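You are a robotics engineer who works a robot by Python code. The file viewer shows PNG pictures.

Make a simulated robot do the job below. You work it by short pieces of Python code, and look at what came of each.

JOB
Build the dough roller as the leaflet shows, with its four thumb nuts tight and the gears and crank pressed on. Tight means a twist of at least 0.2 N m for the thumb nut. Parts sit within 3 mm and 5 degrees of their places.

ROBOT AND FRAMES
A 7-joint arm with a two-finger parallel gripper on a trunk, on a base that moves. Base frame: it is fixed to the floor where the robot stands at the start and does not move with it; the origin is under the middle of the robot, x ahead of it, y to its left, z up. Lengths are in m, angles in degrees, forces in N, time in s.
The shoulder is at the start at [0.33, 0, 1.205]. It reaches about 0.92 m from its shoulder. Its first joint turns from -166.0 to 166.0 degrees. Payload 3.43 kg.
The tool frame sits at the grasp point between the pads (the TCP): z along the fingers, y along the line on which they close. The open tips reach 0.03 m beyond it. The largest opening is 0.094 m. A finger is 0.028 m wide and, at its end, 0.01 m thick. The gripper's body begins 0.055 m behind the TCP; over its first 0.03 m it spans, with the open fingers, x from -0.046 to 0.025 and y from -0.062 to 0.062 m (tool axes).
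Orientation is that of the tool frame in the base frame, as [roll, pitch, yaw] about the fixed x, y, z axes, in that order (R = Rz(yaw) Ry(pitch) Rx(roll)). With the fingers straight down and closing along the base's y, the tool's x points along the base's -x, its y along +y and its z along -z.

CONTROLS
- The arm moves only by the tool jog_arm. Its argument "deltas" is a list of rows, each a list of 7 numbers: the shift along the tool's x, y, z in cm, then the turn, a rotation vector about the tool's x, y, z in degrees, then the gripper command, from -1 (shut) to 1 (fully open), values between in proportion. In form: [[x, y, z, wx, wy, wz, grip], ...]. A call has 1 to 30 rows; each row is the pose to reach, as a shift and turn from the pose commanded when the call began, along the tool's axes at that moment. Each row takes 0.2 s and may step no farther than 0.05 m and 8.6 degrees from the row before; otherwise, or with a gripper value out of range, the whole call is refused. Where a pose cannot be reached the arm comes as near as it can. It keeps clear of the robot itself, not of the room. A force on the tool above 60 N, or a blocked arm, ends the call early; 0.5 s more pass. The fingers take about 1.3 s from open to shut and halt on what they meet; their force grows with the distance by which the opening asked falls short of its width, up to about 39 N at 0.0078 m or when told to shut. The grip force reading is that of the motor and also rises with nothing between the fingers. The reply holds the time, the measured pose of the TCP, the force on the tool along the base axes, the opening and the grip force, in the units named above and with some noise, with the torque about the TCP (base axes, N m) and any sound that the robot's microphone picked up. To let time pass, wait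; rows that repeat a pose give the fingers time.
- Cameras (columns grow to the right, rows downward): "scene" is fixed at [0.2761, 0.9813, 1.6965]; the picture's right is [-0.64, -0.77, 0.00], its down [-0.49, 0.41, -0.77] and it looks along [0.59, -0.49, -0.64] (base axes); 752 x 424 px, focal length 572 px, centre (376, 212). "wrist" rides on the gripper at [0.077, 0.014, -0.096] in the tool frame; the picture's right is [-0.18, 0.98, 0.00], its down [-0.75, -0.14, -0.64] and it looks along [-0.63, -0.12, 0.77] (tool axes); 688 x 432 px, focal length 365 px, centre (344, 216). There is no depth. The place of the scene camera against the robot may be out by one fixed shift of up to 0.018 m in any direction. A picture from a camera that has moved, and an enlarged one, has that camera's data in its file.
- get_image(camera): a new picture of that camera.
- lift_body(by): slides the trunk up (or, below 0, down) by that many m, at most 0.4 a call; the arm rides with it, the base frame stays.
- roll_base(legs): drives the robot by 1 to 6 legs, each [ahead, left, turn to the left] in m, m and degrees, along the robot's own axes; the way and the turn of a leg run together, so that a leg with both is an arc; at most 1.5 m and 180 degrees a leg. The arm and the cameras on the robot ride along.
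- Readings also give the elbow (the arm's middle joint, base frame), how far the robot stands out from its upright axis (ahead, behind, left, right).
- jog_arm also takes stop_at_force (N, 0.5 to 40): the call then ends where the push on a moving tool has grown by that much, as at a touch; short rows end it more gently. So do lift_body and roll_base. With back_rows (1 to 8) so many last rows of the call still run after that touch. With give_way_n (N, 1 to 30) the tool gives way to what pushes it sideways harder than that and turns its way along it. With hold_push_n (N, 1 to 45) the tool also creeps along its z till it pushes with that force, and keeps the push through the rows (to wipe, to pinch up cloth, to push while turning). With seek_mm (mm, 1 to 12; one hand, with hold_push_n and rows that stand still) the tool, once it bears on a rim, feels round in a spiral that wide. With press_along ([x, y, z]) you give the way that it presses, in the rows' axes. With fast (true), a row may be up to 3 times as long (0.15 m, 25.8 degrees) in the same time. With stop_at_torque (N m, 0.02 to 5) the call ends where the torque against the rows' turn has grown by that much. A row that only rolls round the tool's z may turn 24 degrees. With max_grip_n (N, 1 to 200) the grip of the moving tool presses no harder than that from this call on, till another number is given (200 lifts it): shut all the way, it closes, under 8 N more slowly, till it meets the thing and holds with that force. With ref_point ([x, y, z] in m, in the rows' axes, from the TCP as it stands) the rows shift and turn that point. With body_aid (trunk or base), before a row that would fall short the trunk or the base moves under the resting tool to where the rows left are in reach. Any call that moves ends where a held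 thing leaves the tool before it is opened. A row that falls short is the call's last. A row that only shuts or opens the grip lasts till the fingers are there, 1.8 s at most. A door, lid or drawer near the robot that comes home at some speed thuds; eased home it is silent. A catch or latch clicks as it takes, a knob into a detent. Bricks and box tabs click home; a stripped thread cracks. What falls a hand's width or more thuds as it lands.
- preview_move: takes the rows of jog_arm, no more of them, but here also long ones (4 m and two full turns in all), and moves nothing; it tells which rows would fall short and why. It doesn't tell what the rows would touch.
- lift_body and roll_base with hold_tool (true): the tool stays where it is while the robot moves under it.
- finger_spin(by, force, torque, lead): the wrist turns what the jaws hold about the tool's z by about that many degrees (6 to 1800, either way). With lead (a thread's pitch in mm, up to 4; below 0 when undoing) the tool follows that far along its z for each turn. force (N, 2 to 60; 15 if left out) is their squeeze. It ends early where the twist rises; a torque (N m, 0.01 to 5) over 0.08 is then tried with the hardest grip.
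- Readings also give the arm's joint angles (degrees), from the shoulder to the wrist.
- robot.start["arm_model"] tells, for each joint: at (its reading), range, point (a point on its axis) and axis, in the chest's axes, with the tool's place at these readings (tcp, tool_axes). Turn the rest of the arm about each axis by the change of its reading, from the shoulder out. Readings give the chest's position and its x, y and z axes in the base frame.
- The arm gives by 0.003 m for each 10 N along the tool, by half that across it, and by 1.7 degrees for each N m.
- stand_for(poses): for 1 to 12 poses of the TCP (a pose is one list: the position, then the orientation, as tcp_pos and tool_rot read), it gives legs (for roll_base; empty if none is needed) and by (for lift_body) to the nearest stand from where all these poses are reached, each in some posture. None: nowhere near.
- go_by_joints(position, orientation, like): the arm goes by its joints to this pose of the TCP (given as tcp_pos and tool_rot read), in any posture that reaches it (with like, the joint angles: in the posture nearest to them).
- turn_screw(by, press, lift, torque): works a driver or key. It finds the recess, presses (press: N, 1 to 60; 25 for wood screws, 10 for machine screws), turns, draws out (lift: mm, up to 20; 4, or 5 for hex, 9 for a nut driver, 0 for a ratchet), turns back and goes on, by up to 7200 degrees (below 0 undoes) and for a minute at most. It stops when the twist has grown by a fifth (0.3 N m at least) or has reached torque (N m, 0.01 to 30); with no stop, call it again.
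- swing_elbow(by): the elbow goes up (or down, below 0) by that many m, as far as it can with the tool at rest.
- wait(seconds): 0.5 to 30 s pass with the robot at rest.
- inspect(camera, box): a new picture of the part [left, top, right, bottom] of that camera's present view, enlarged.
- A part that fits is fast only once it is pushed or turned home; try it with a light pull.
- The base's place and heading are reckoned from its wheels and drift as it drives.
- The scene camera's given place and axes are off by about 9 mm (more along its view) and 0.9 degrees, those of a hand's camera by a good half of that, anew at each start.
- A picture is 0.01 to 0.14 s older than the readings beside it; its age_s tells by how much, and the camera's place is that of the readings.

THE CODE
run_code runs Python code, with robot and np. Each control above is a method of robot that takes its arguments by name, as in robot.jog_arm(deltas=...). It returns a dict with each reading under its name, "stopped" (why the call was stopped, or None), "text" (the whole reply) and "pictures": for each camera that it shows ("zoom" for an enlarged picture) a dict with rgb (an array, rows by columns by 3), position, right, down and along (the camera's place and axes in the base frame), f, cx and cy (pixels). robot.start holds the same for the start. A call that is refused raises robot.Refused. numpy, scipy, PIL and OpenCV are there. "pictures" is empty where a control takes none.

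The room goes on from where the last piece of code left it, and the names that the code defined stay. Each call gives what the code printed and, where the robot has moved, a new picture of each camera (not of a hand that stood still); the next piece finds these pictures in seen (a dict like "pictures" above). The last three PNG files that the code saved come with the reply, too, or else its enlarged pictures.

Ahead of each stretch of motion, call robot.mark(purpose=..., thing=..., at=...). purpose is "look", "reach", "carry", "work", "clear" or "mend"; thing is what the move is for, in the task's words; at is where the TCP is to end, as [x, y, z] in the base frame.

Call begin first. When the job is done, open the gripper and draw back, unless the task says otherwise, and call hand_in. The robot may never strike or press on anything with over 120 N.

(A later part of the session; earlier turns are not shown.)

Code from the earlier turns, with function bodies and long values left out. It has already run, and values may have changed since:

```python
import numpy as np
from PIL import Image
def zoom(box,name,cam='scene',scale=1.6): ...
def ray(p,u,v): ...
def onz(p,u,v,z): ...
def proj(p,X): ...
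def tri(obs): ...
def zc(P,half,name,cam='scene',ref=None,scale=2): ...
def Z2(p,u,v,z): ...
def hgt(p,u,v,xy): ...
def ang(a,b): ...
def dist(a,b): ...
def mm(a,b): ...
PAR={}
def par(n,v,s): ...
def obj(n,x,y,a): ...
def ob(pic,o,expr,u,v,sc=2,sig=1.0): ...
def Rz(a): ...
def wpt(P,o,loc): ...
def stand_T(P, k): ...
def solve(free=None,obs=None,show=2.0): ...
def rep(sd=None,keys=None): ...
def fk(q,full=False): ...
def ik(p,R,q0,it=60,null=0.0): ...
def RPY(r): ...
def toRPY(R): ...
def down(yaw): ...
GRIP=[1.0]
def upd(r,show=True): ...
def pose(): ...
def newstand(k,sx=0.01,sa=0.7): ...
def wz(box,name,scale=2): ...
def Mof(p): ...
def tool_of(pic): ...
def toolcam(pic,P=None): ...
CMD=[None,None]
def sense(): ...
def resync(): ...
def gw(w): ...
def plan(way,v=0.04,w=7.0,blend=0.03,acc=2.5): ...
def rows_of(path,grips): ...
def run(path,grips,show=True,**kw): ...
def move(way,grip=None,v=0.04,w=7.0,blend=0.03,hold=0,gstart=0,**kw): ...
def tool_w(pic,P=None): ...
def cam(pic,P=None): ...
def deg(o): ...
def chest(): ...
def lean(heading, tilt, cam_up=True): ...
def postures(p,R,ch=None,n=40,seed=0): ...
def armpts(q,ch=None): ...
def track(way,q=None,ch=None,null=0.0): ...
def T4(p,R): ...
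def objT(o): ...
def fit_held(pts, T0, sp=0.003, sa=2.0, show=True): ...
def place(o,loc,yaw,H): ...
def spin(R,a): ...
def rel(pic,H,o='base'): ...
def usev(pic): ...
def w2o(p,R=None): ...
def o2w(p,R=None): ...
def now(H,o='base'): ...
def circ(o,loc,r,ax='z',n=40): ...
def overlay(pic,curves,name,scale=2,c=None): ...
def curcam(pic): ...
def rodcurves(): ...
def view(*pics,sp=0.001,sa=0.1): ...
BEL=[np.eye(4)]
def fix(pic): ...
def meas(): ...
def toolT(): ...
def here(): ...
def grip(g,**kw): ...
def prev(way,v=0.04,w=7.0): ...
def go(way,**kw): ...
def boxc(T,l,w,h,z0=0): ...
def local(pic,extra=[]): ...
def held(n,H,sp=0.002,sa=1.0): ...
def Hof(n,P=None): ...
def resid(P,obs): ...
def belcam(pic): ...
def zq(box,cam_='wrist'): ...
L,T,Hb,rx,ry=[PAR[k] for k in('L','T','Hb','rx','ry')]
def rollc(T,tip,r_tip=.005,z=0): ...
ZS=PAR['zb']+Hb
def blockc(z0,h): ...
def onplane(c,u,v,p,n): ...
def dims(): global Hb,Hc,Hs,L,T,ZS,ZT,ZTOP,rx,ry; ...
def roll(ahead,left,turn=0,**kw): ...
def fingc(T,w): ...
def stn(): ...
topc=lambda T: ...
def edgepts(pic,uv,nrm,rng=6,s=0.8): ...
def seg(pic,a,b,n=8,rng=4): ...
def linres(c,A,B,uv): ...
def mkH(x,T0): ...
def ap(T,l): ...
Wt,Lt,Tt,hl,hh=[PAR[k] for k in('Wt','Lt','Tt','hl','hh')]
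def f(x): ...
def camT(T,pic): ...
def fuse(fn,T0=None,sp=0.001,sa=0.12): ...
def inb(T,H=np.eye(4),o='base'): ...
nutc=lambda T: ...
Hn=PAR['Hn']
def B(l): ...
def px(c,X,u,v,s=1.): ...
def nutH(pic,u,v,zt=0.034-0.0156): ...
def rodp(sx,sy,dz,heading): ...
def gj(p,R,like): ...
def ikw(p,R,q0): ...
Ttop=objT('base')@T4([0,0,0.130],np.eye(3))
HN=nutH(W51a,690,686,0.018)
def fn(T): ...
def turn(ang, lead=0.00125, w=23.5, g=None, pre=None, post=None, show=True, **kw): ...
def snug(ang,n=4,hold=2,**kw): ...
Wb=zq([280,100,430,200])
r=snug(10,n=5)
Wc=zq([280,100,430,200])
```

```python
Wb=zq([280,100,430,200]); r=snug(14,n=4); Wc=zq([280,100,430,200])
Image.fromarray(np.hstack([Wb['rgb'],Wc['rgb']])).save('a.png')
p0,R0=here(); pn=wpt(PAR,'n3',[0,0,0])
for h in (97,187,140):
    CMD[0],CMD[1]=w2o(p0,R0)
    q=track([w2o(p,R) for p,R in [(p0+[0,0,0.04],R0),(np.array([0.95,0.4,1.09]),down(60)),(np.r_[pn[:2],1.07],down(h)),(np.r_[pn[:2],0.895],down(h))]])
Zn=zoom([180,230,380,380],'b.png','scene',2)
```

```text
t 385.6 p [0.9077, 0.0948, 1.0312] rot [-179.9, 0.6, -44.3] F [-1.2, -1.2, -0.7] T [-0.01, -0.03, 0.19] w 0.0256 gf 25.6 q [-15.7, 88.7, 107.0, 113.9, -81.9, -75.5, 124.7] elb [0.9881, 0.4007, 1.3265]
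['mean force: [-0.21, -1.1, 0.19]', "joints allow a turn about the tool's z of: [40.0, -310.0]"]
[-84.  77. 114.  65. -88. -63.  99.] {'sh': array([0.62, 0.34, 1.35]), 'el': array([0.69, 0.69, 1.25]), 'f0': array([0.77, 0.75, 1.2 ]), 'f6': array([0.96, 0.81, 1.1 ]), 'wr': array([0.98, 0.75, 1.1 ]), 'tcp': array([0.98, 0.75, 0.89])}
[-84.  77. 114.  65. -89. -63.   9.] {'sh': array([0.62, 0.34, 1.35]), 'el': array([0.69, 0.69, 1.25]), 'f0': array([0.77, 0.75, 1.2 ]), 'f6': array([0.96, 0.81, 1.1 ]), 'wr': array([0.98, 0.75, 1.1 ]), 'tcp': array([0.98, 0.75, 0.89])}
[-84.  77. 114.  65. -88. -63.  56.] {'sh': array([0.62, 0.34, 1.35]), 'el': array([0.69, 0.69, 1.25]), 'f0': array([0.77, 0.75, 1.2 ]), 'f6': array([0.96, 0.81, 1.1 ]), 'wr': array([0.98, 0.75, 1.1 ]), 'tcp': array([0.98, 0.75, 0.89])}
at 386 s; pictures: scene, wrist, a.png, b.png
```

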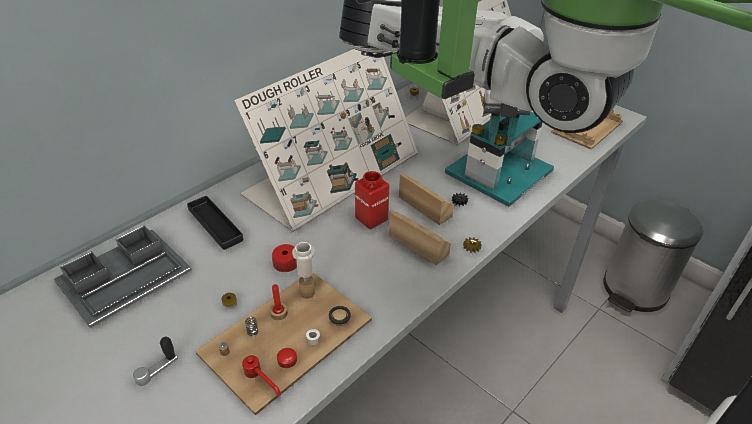

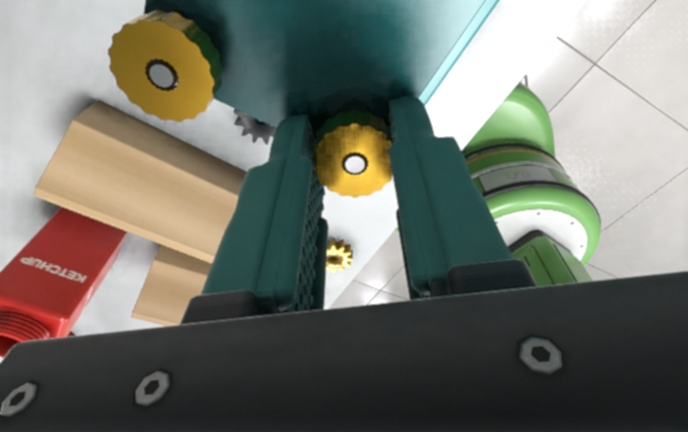

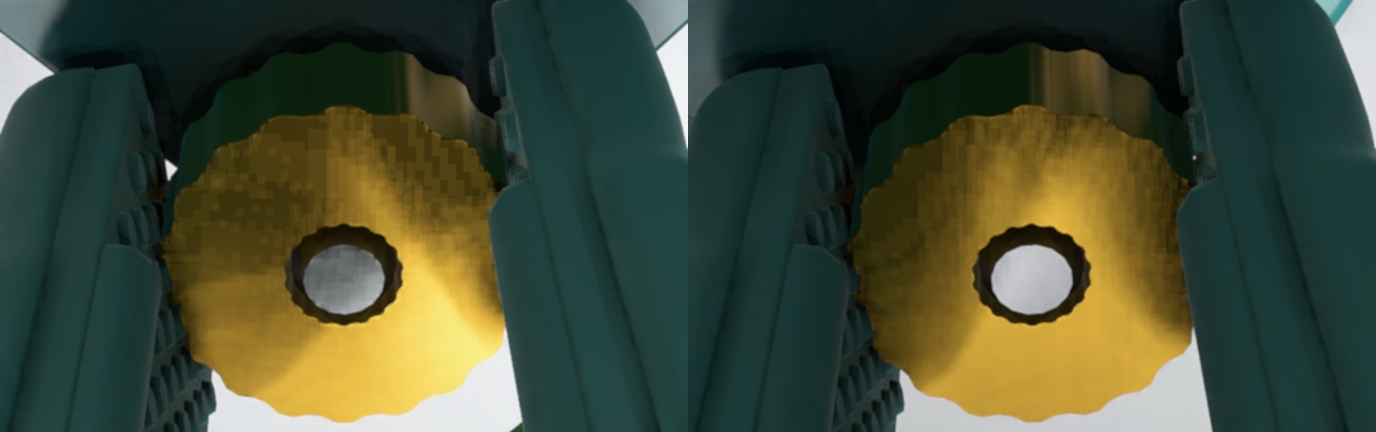

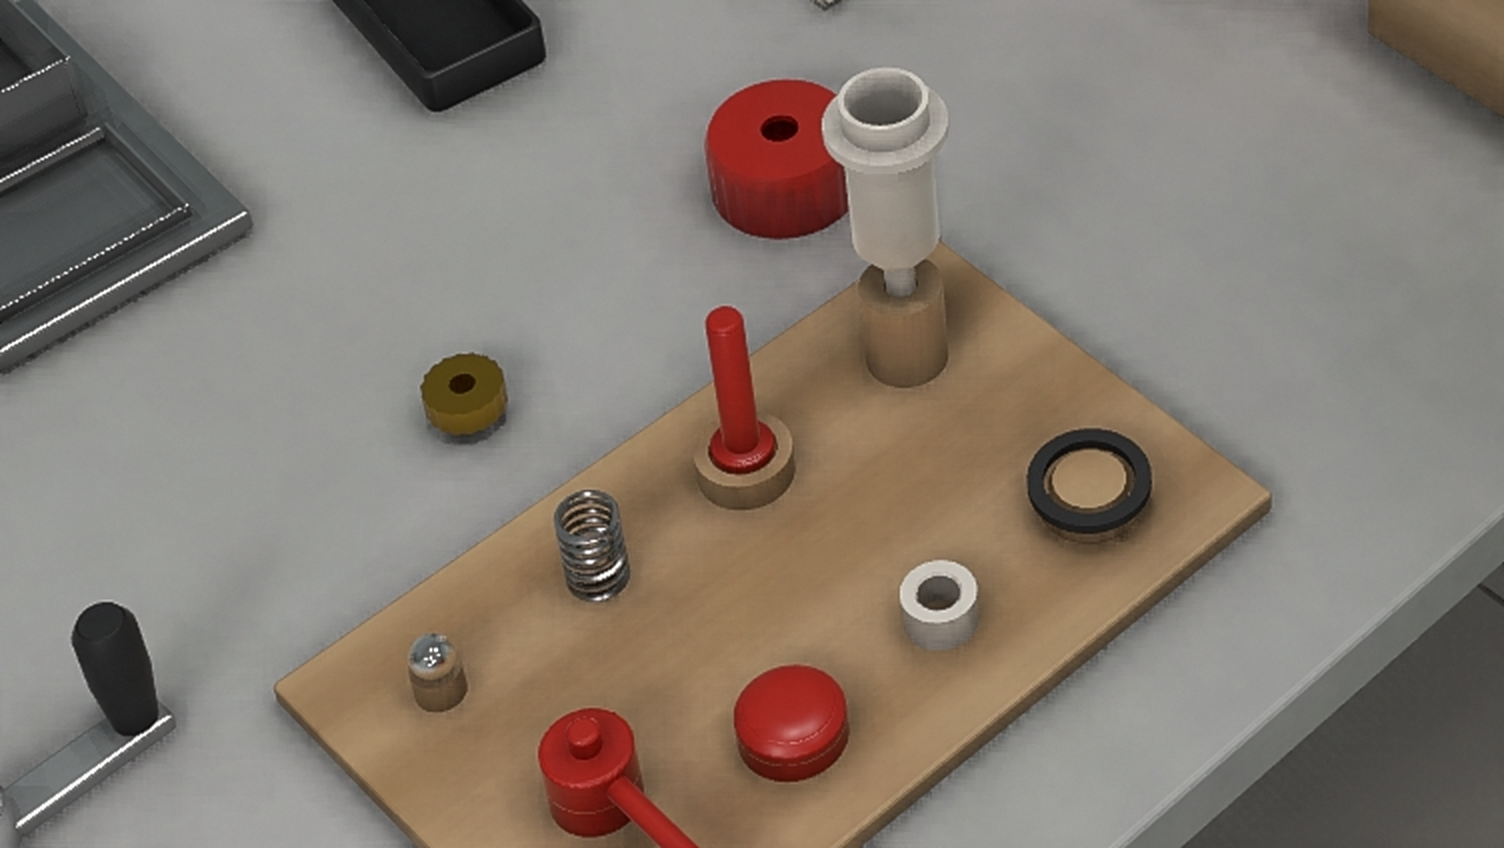

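```python
Wb=zq([280,100,430,200]); r=snug(32,n=12,hold=0,stop_at_torque=0.14); Wc=zq([280,100,430,200])
Image.fromarray(np.hstack([Wb['rgb'],Wc['rgb']])).save('a.png')
Z53=zoom([440,105,565,205],'c.png','scene',2)
```

```text
STOPPED: stopped in row 2: the torque grew by the amount asked; the commanded pose is now the measured one
t 386.5 p [0.9076, 0.0949, 1.0312] rot [-179.8, 0.4, -46.0] F [-0.8, -0.3, 0.3] T [-0.05, 0.05, -0.05] w 0.0256 gf 24.9 q [-15.8, 88.5, 107.0, 113.9, -81.9, -75.5, 126.5] elb [0.9882, 0.4024, 1.3258]
["joints allow a turn about the tool's z of: [40.0, -310.0]", 'stopped in row 2: the torque grew by the amount asked; the commanded pose is now the measured one']
at 386 s; pictures: scene, wrist, a.png, c.png
```

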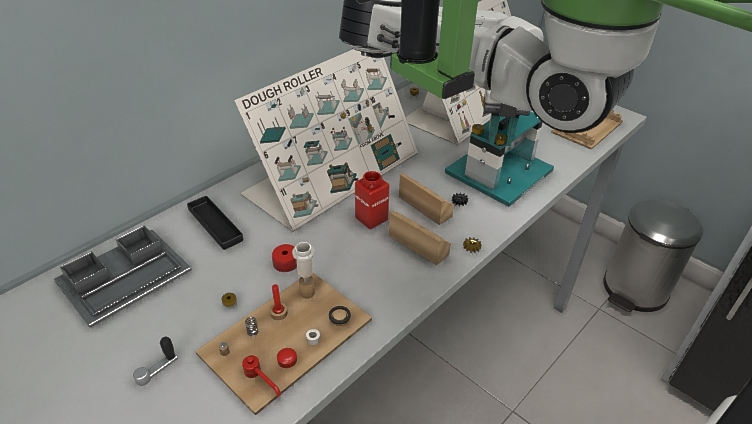

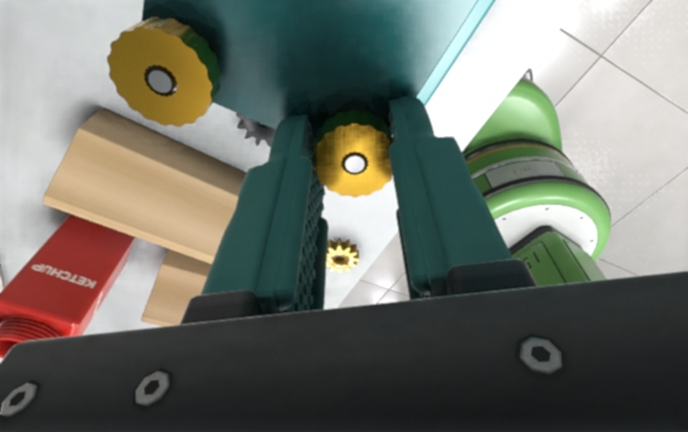

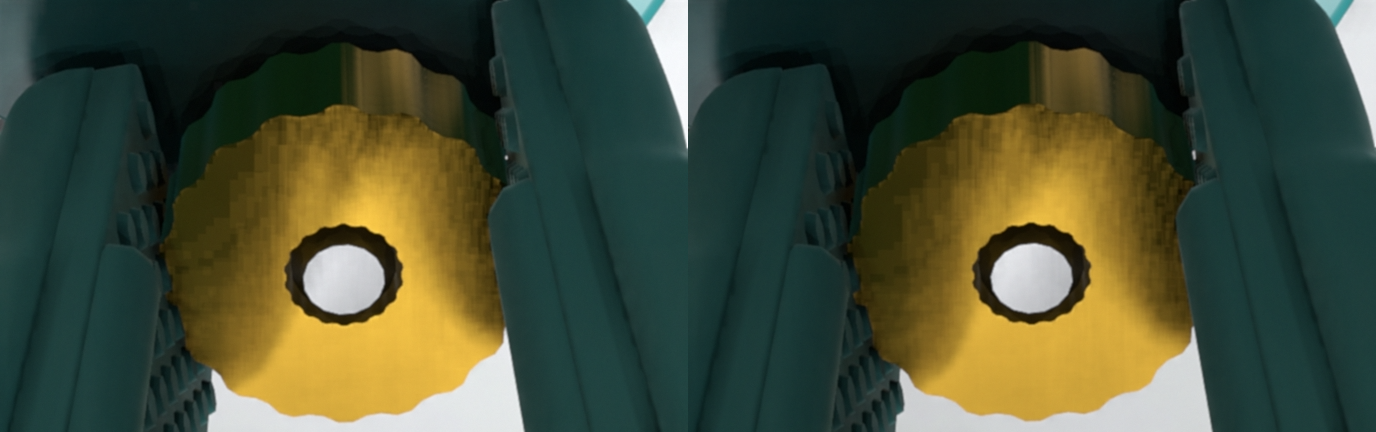

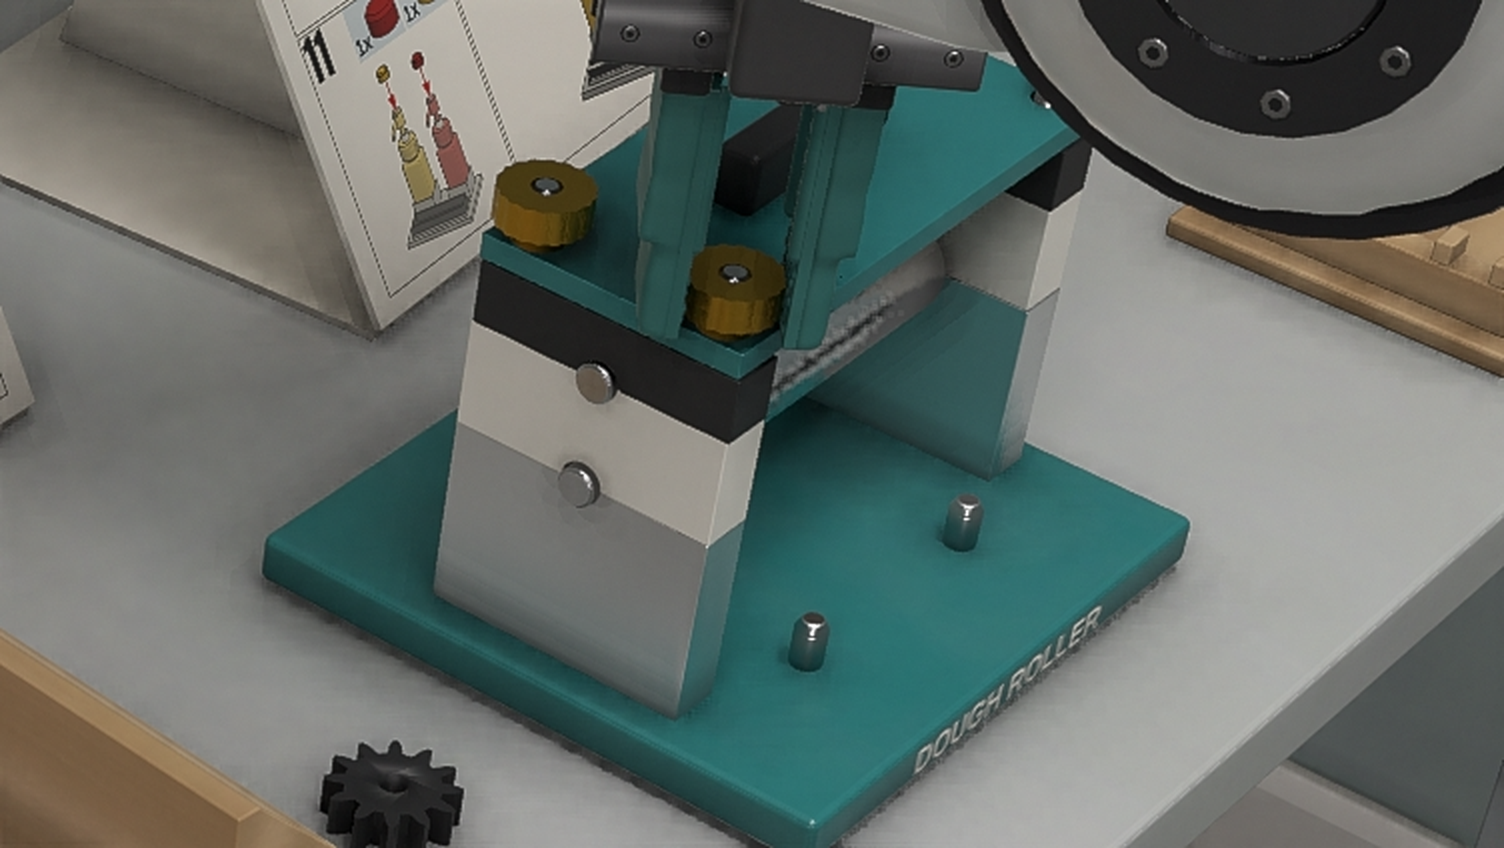

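```python
robot.mark(purpose='clear',thing='thumb nut',at=[float(x) for x in here()[0]+[0,0,.04]])
grip(gw(0.046))
p0,R0=here(); pn=wpt(PAR,'n3',[0,0,0]); Rn=down(140)
robot.mark(purpose='reach',thing='thumb nut',at=[float(x) for x in pn+[0,0,.034]])
r=go([(p0+[0,0,0.045],R0),(np.array([0.94,0.40,1.085]),down(45)),(np.r_[pn[:2]-[0,0.01],1.06],down(128)),(np.r_[pn[:2],0.935],Rn)],v=0.045,w=8.4,blend=0.03,hold=2)
W54=wz([0,0,688,432],'a.png')
overlay(W54,nutc(objT('n3')),'b.png',c=belcam(W54))
```

```text
t 387.2 p [0.908, 0.095, 1.0308] rot [-179.9, 0.4, -46.0] F [0.0, -0.6, -0.2] T [-0.02, -0.02, 0.0] w 0.0456 gf 0.0 q [-15.8, 88.5, 107.0, 113.9, -81.8, -75.5, 126.5] elb [0.9895, 0.4017, 1.3231]
['mean force: [-0.5, -0.09, 0.3]', "joints allow a turn about the tool's z of: [40.0, -310.0]"]
  cam-tool [0.9081 0.0956 1.0315] [-179.86    0.64  -45.93] err mm [ 0.4  0.4 -0.1] deg [0.06 0.11 0.04]
t 393.5 p [0.9811, 0.7473, 0.9368] rot [179.8, 0.1, 140.4] F [1.0, 0.2, -0.2] T [-0.03, 0.0, -0.02] w 0.0456 gf 0.1 q [-89.1, 68.6, 93.3, 69.5, -70.8, -79.7, 56.6] elb [0.6636, 0.6773, 1.2135]
['mean force: [0.67, 0.32, 0.06]', "joints allow a turn about the tool's z of: [110.0, -260.0]"]
  cam-tool [0.9815 0.7471 0.9376] [179.89   0.23 140.56] err mm [0.8 1.8 3.2] deg [-0.07 -0.21 -0.02]
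at 394 s; pictures: scene, wrist, a.png, b.png
```

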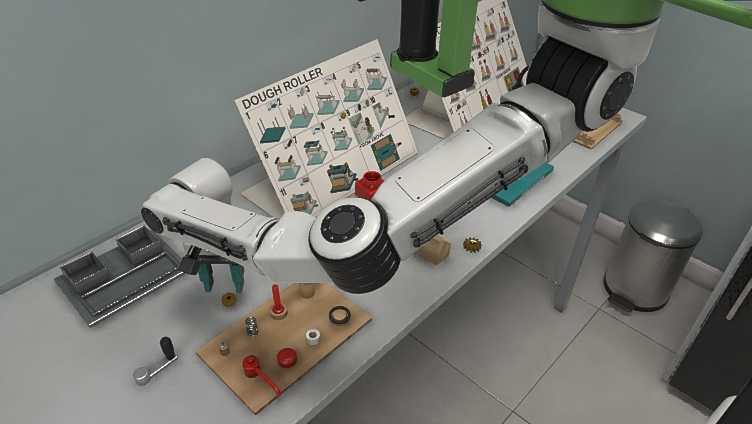

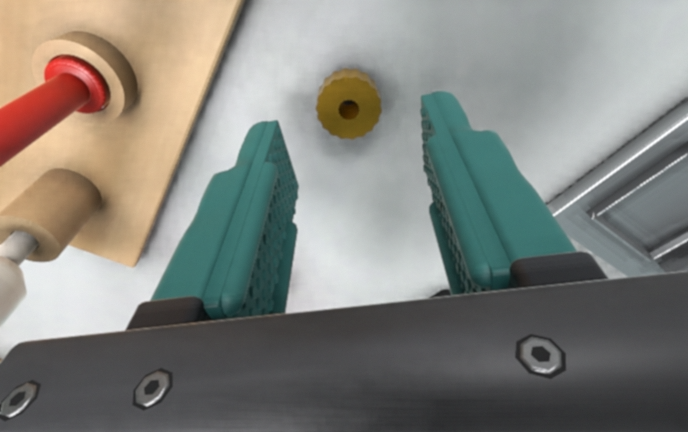

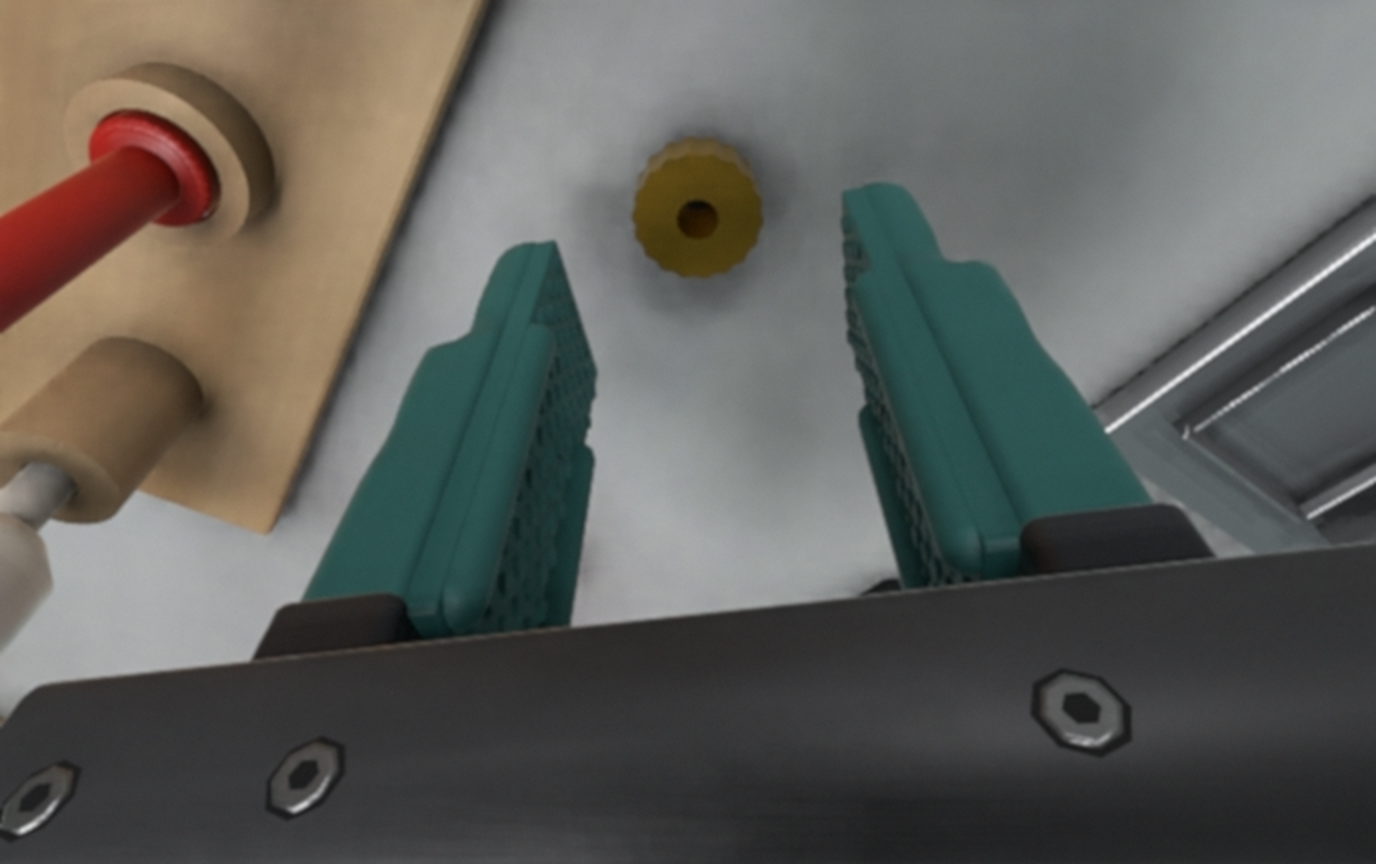

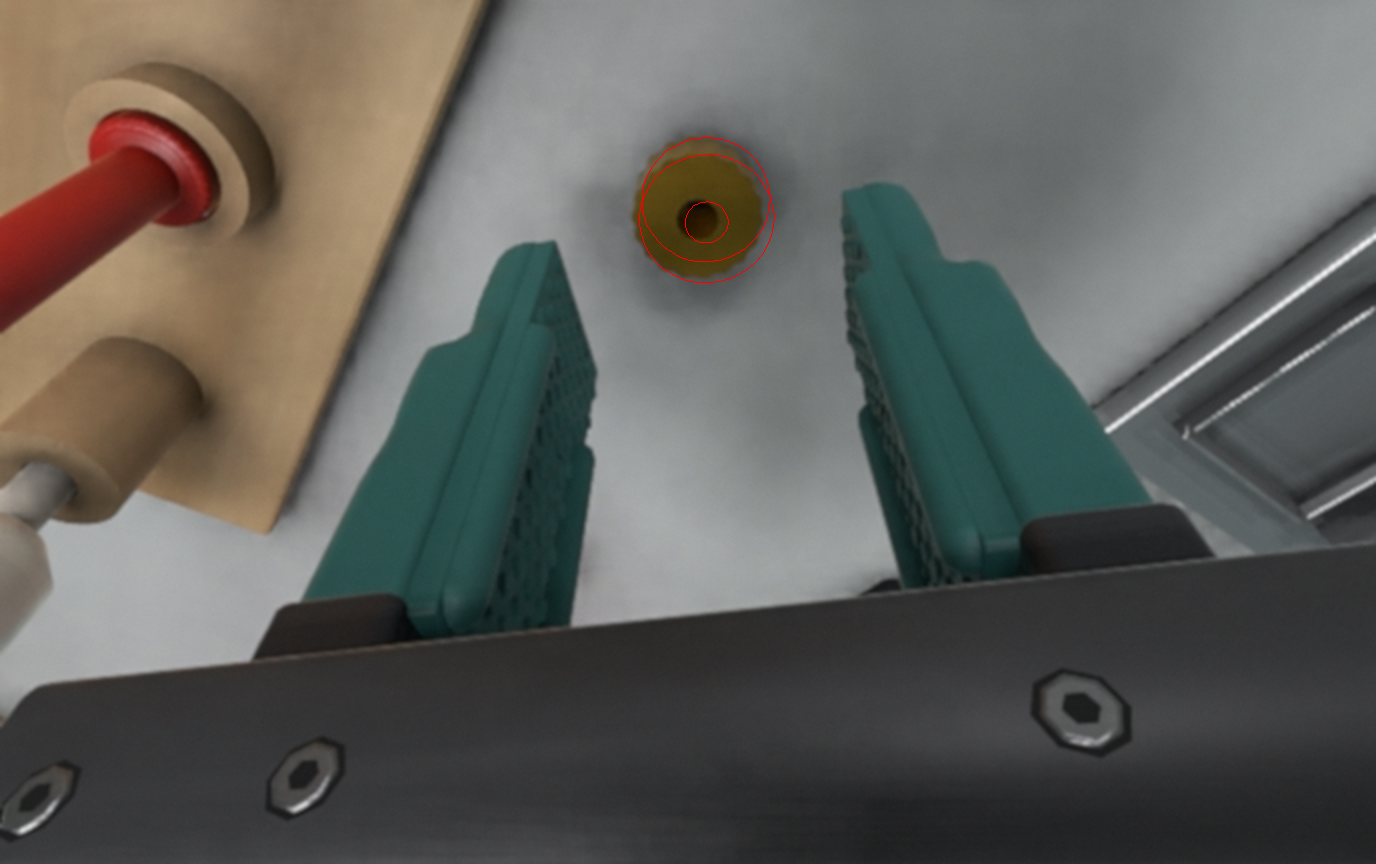

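```python
T=fuse(lambda T:[px(camT(T,W54),pn+[0,0,Hn],697.5,218.5,.5)],sp=np.array([.002,.002,.0007])); BEL[0]=T
r=go([(pn+[0,0,0.05],Rn),(pn+[0,0,0.0345],Rn)],v=0.012,blend=0.01,hold=1,grip=gw(0.040))
r=grip(-1,max_grip_n=20)
assert 0.024<r['gripper_width']<0.029
W55=wz([260,60,450,205],'c.png')
HN=T4([0,0,0.034],np.diag([1.,-1,-1]))
p0,R0=here(); pr,Rr=rodp(1,-1,0.008,228)
robot.mark(purpose='carry',thing='thumb nut',at=[float(x) for x in rodp(1,-1,-0.0125,228)[0]])
r=go([(np.r_[p0[:2],1.05],down(145)),(np.array([0.99,0.35,1.10]),down(190)),(pr+[0,0.01,0.028],down(225)),(pr,Rr)],v=0.042,w=8,blend=0.03,hold=3)
W56=wz([0,0,688,432],'a.png')
overlay(W56,nutc(toolT()@HN)+rodcurves()+topc(Ttop),'b.png',c=belcam(W56))
```

```text
fuse [ 0.4 -0.5  0. ] [-0. -0.  0.] [-0.  0.]
t 395.1 p [0.9793, 0.7445, 0.8933] rot [179.9, 0.1, 140.4] F [0.0, -0.8, -0.2] T [-0.01, 0.01, -0.02] w 0.0404 gf 0.1 q [-88.0, 66.1, 95.6, 65.7, -69.9, -75.6, 58.0] elb [0.6714, 0.6732, 1.1925]
["joints allow a turn about the tool's z of: [110.0, -240.0]"]
  cam-tool [0.9813 0.7443 0.8944] [179.94   0.18 140.53] err mm [ 0.6 -0.9 -1. ] deg [-0.08 -0.15 -0.05]
t 396.6 p [0.9793, 0.7442, 0.8934] rot [179.9, 0.1, 140.4] F [0.6, 0.4, 2.0] T [-0.03, -0.01, 0.01] w 0.0256 gf 18.3 q [-88.0, 66.1, 95.6, 65.7, -69.9, -75.6, 58.0] elb [0.6714, 0.6732, 1.1925]
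['mean force: [0.13, -0.11, 0.08]', "joints allow a turn about the tool's z of: [110.0, -240.0]"]
  cam-tool [0.9813 0.744  0.8946] [179.97   0.18 140.51] err mm [ 0.6 -1.3 -0.8] deg [-0.1  -0.13 -0.07]
t 402.3 p [0.9866, -0.0559, 1.0551] rot [179.9, -0.2, -131.3] F [-0.5, -0.1, 0.5] T [0.02, 0.0, 0.04] w 0.0256 gf 17.4 q [3.9, 73.3, 82.0, 80.5, -72.5, -94.7, -131.3] elb [0.9727, 0.2751, 1.2444]
['mean force: [-0.21, 0.08, -0.6]', "joints allow a turn about the tool's z of: [300.0, -40.0]"]
  cam-tool [ 0.9898 -0.056   1.0555] [ 179.91   -0.07 -131.21] err mm [ 1.  -0.5 -2.7] deg [0.   0.14 0.21]
at 402 s; pictures: scene, wrist, c.png, a.png, b.png
```

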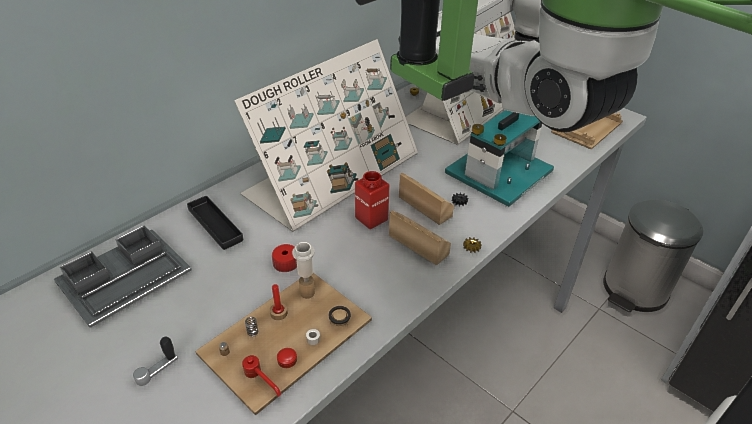

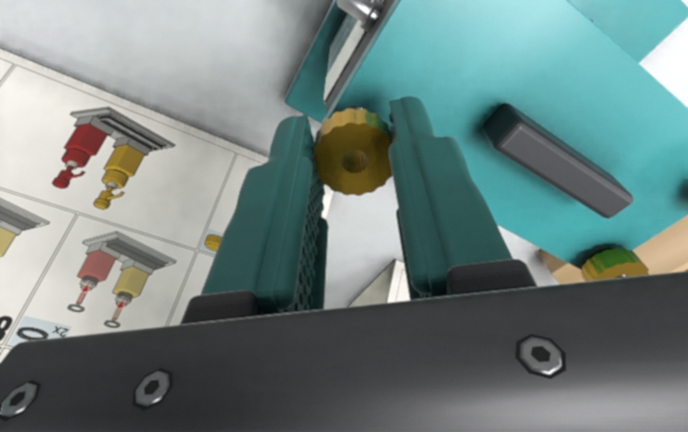

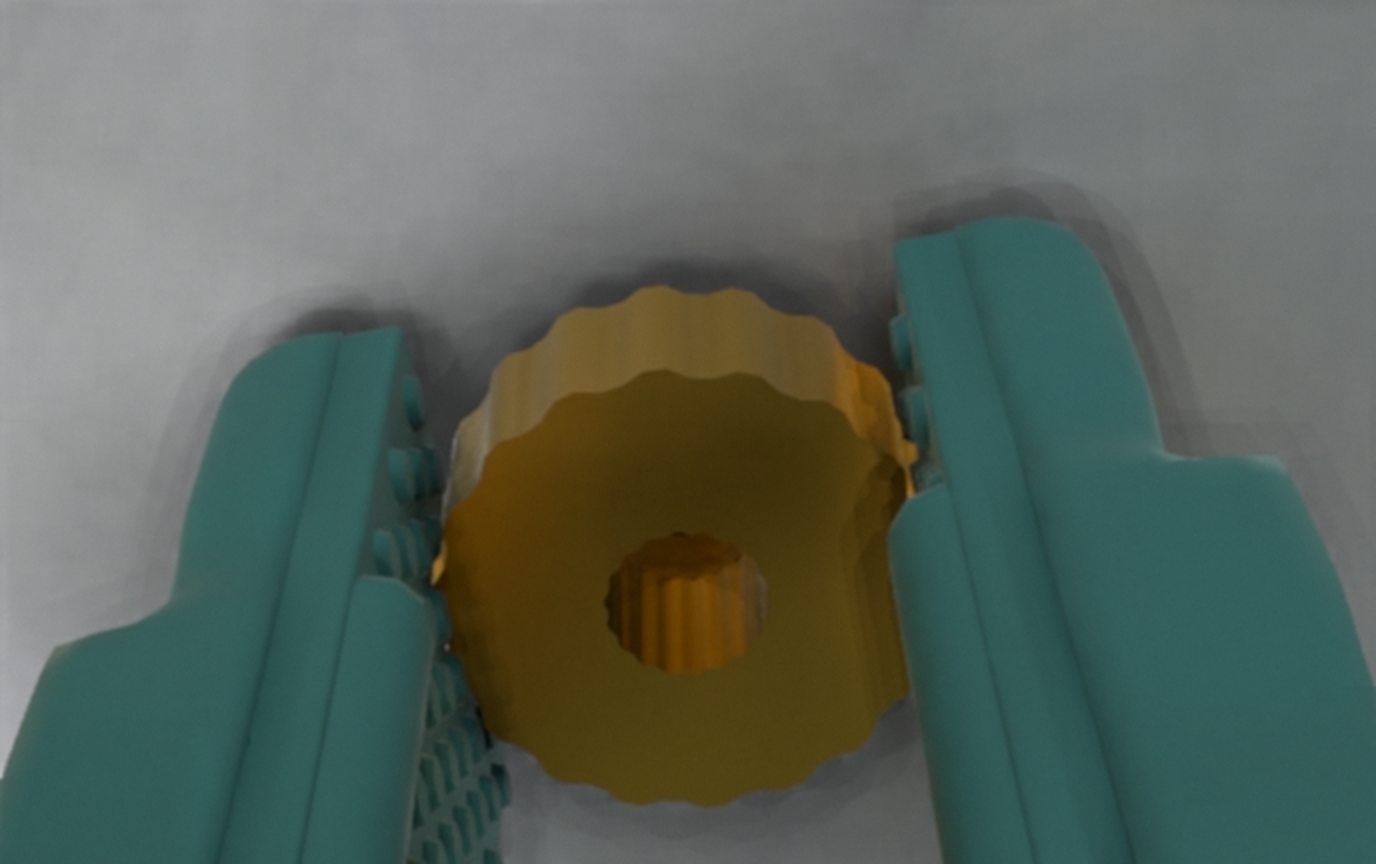

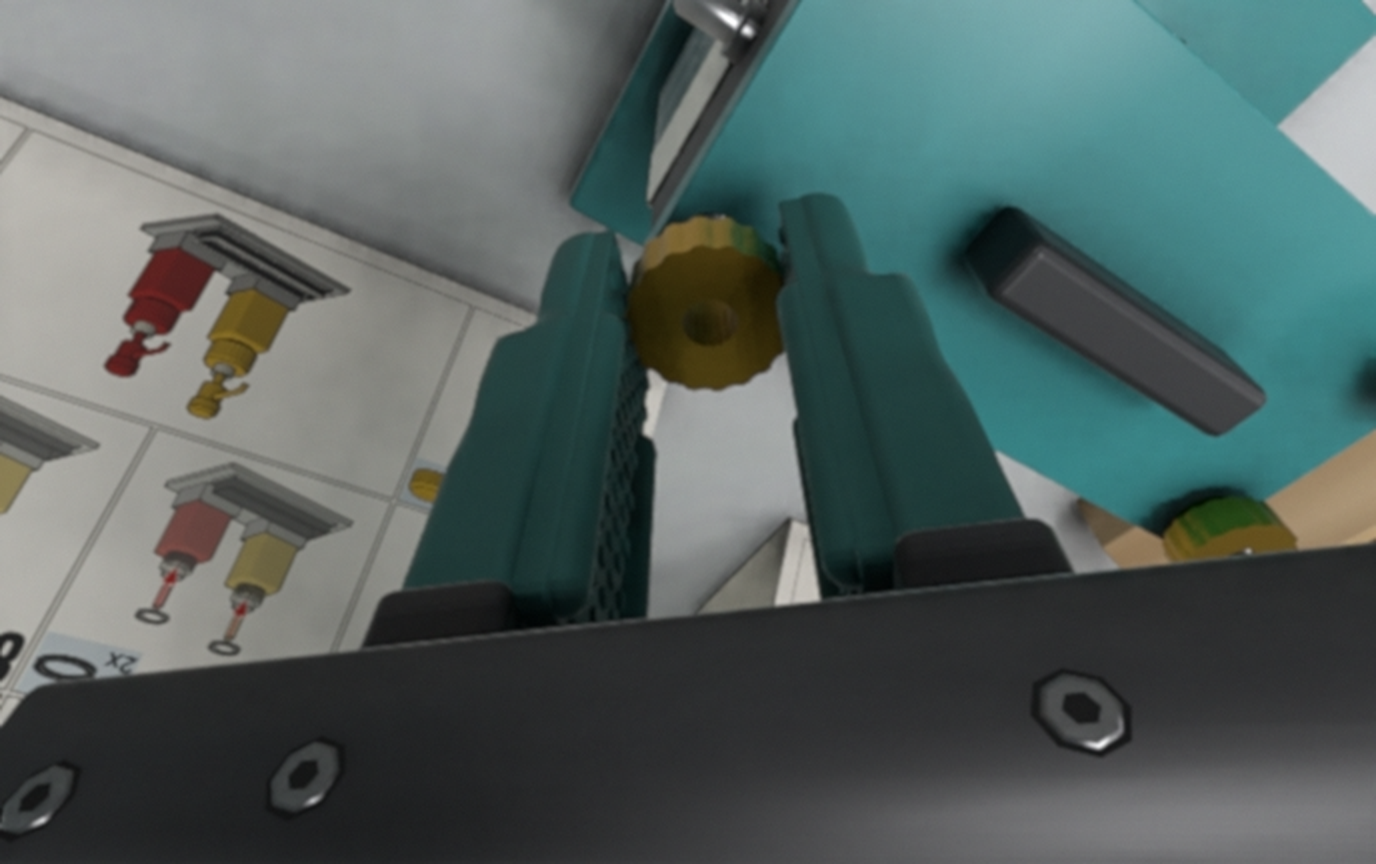

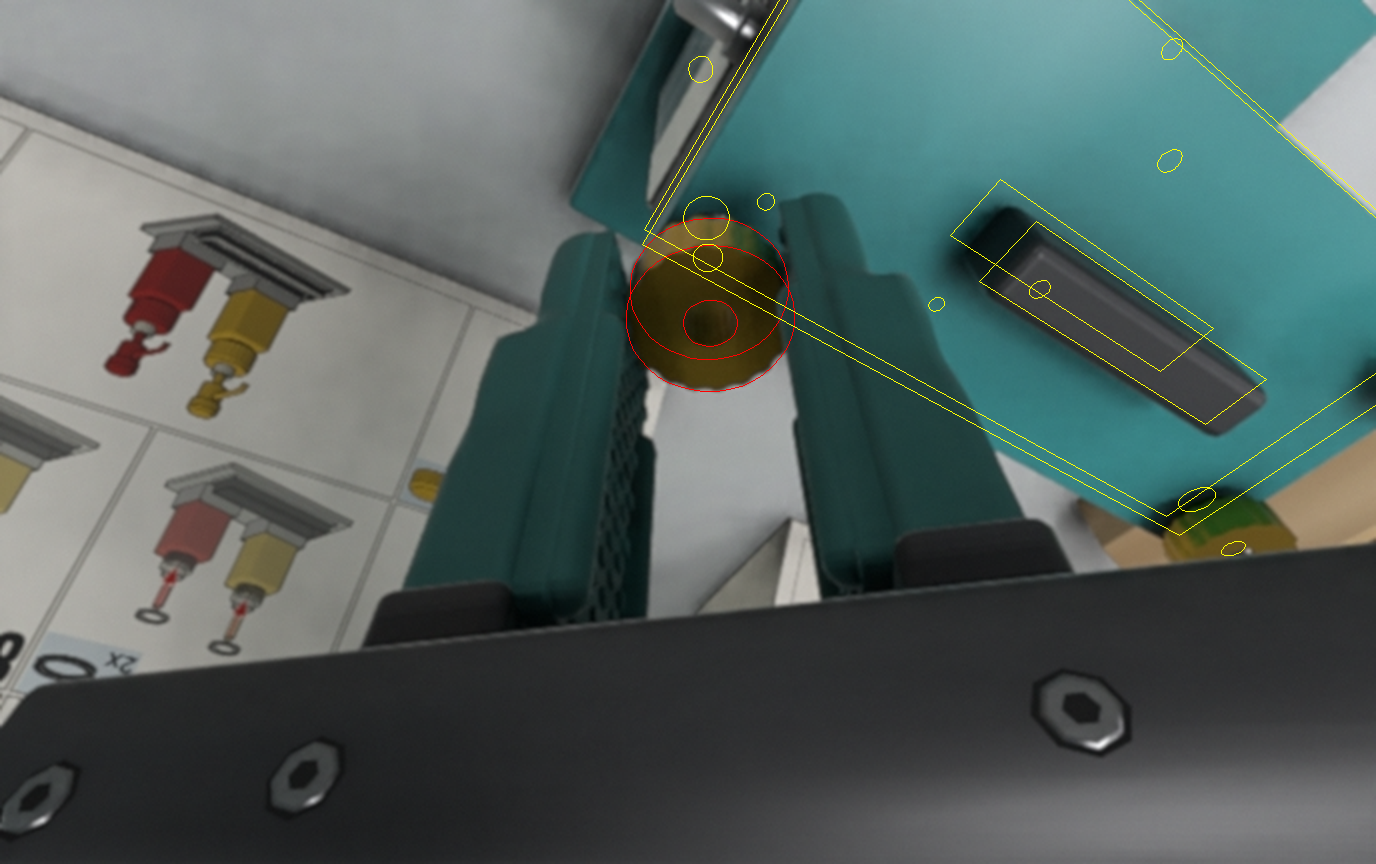

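```python
W56a=wz([260,0,450,205],'a.png'); W56b=wz([460,90,688,290],'b.png')
```

```text
at 402 s; pictures: a.png, b.png
```

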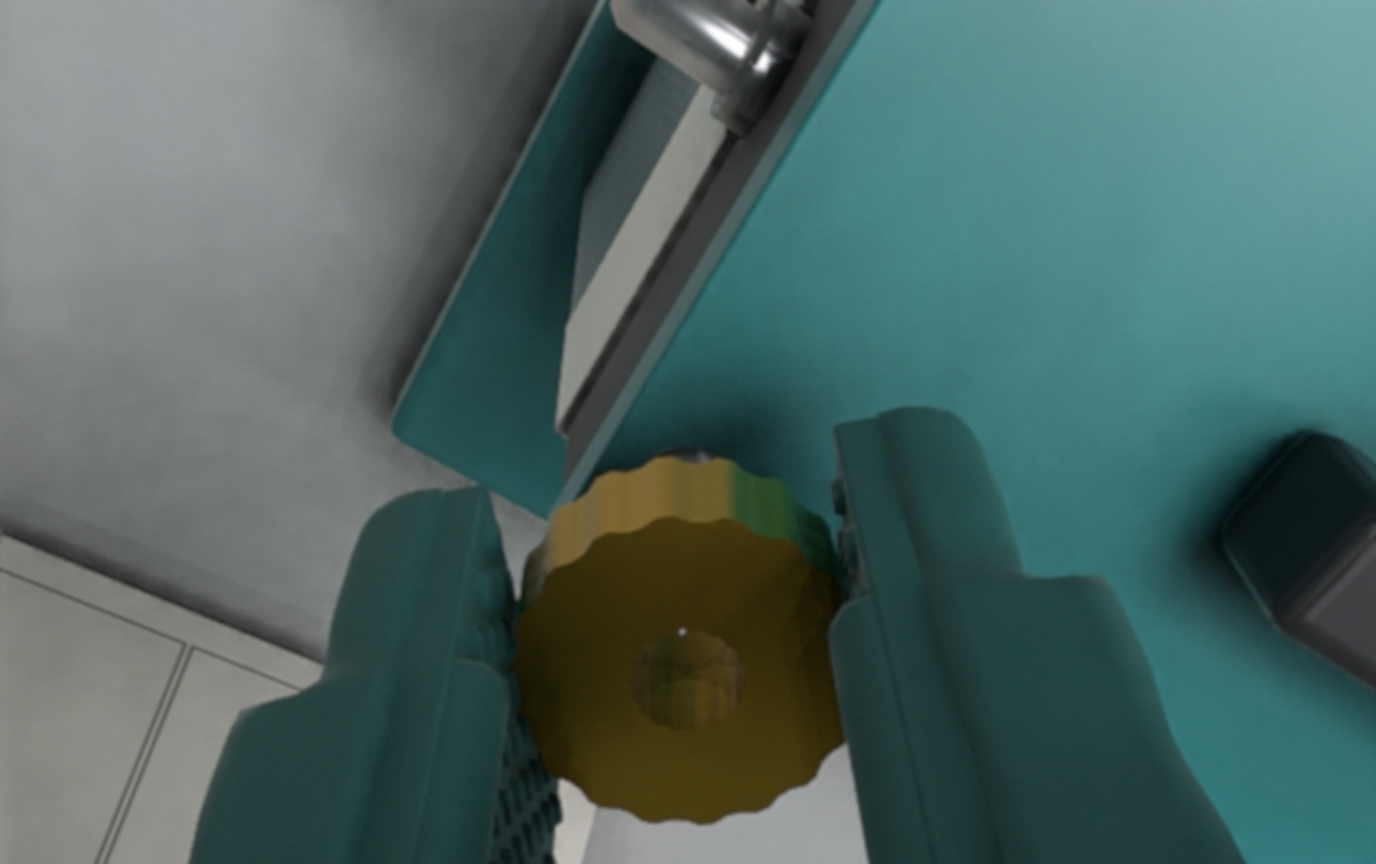

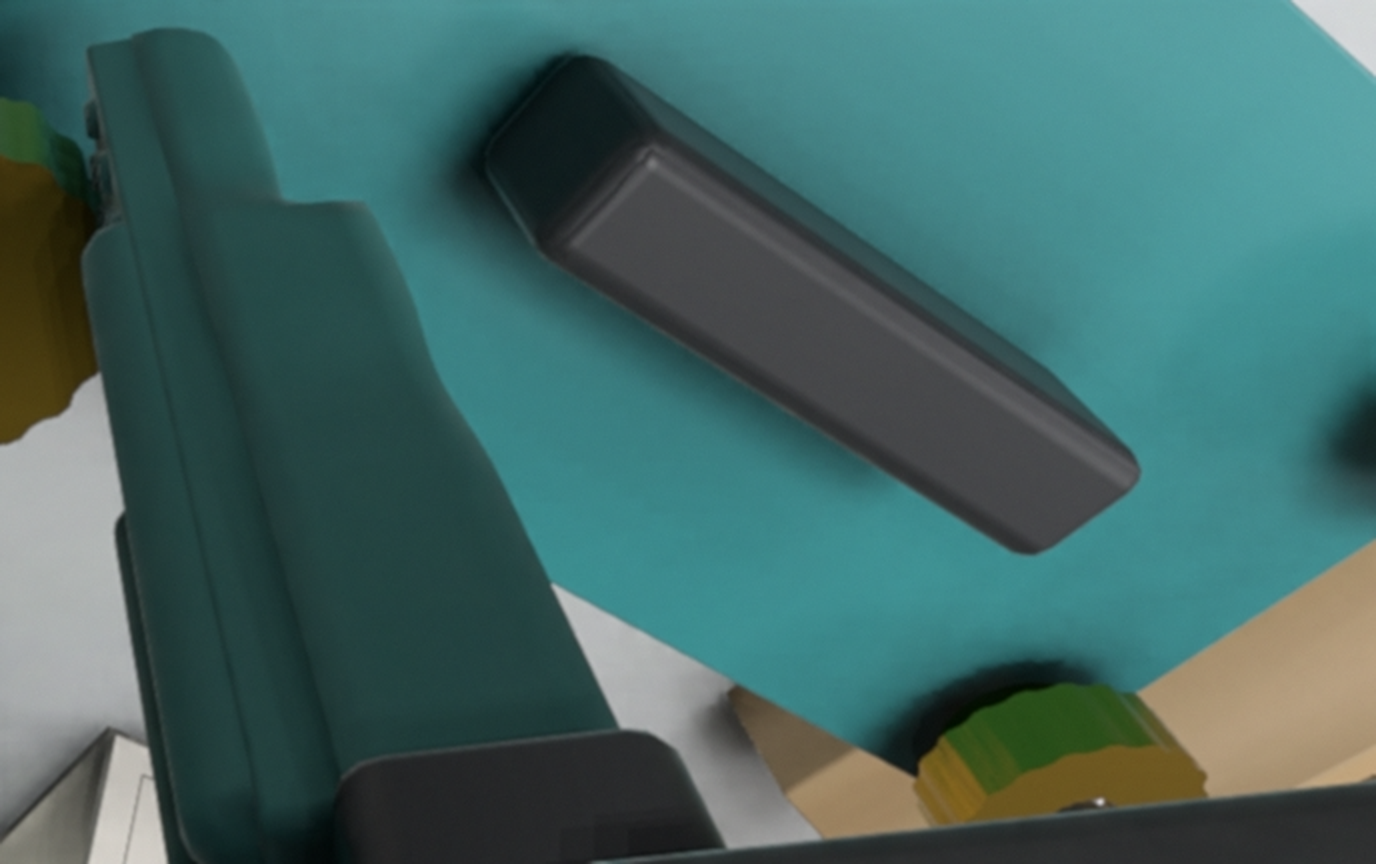

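```python
HN=nutH(W56a,688,680,0.0184)
hx=down(228)[:,0]; zp=0.1378
e1=seg(W56a,(870,15),(605,450),6,3); e2=seg(W56b,(570,592),(720,672),4,3); e3=seg(W56b,(1170,674),(1360,550),4,3); e4=seg(W56,(1295,140),(1365,207),4,3)
def fn(T):
    a=camT(T,W56a); b=camT(T,W56b); c=camT(T,W56)
    return [px(a,B([rx,-ry,0.138])+hx*0.004,690,448,np.array([3,1.5])),px(a,B([PAR['bx'],-PAR['by'],PAR['zb']]),390,433,2),
      linres(a,B([-.04,-Lt/2,zp]),B([.04,-Lt/2,zp]),e1)/4,linres(b,B([Wt/2,-.05,zp]),B([Wt/2,.05,zp]),e2)/3,linres(b,B([-.04,Lt/2,zp]),B([.04,Lt/2,zp]),e3)/3,linres(c,B([-Wt/2,-.05,zp]),B([-Wt/2,.05,zp]),e4)/2,
      px(b,B([0,-hl,zp]),530,97,2),px(b,B([0,hl-.0006,zp+hh-.0006]),1089,520,2),px(a,B([PAR['L']/2,-ry-PAR['T']/2,ZS]),566,325,3)]
T=fuse(fn,sp=0.002); inb(T,HN); inb(meas(),HN);
```

```text
nut in tool [ 0.2 -0.  18.4]
fuse [ 0.4 -0.6 -1.3] [-0.03 -0.1   0.2 ] [-1.4  1.  -0.9  1.5  0.  -0.   0.  -0.   0.5  0.4  0.6  0.6  0.5  0.5  0.   0.1  0.1  0.1  0.4  0.4  0.4  0.3 -0.6 -0.7 -0.2 -0.8  1.3  0.7]
in base [ 29.4 -81.3 159.2] [  -0.02   -0.11 -138.67]
in base [ 29.  -80.6 160.5] [  -0.11   -0.16 -138.87]
at 402 s; pictures: none, as the robot has not moved
```

```python
BEL[0]=T
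r=go([rodp(1,-1,0.002,228),rodp(1,-1,-0.003,228),rodp(1,-1,-0.010,252),rodp(1,-1,-0.0145,252)],v=0.003,blend=0.001,stop_at_force=4,hold=1)
inb(BEL[0],HN); inb(meas(),HN)
W57=wz([260,5,450,205],'a.png')
```

```text
STOPPED: stopped in row 9: the force on the tool changed by as much as was asked; the commanded pose now lies on the row's line, as far along as the tool got
t 404.6 p [0.9882, -0.0556, 1.0418] rot [179.7, 0.4, -110.4] F [-0.4, 0.4, -1.1] T [0.0, 0.02, 0.04] w 0.0256 gf 18.4 q [4.2, 70.9, 80.8, 79.7, -69.5, -95.6, -151.2] elb [0.9681, 0.2757, 1.2306]
["joints allow a turn about the tool's z of: [320.0, -20.0]", "stopped in row 9: the force on the tool changed by as much as was asked; the commanded pose now lies on the row's line, as far along as the tool got"]
  cam-tool [ 0.9889 -0.0558  1.0435] [ 179.7     0.54 -110.31] err mm [0. 0. 0.] deg [0. 0. 0.]
in base [ 30.  -80.1 147.8] [   0.      0.   -123.64]
in base [ 29.5 -80.1 147.8] [  -0.32    0.45 -117.97]
at 405 s; pictures: scene, wrist, a.png
```

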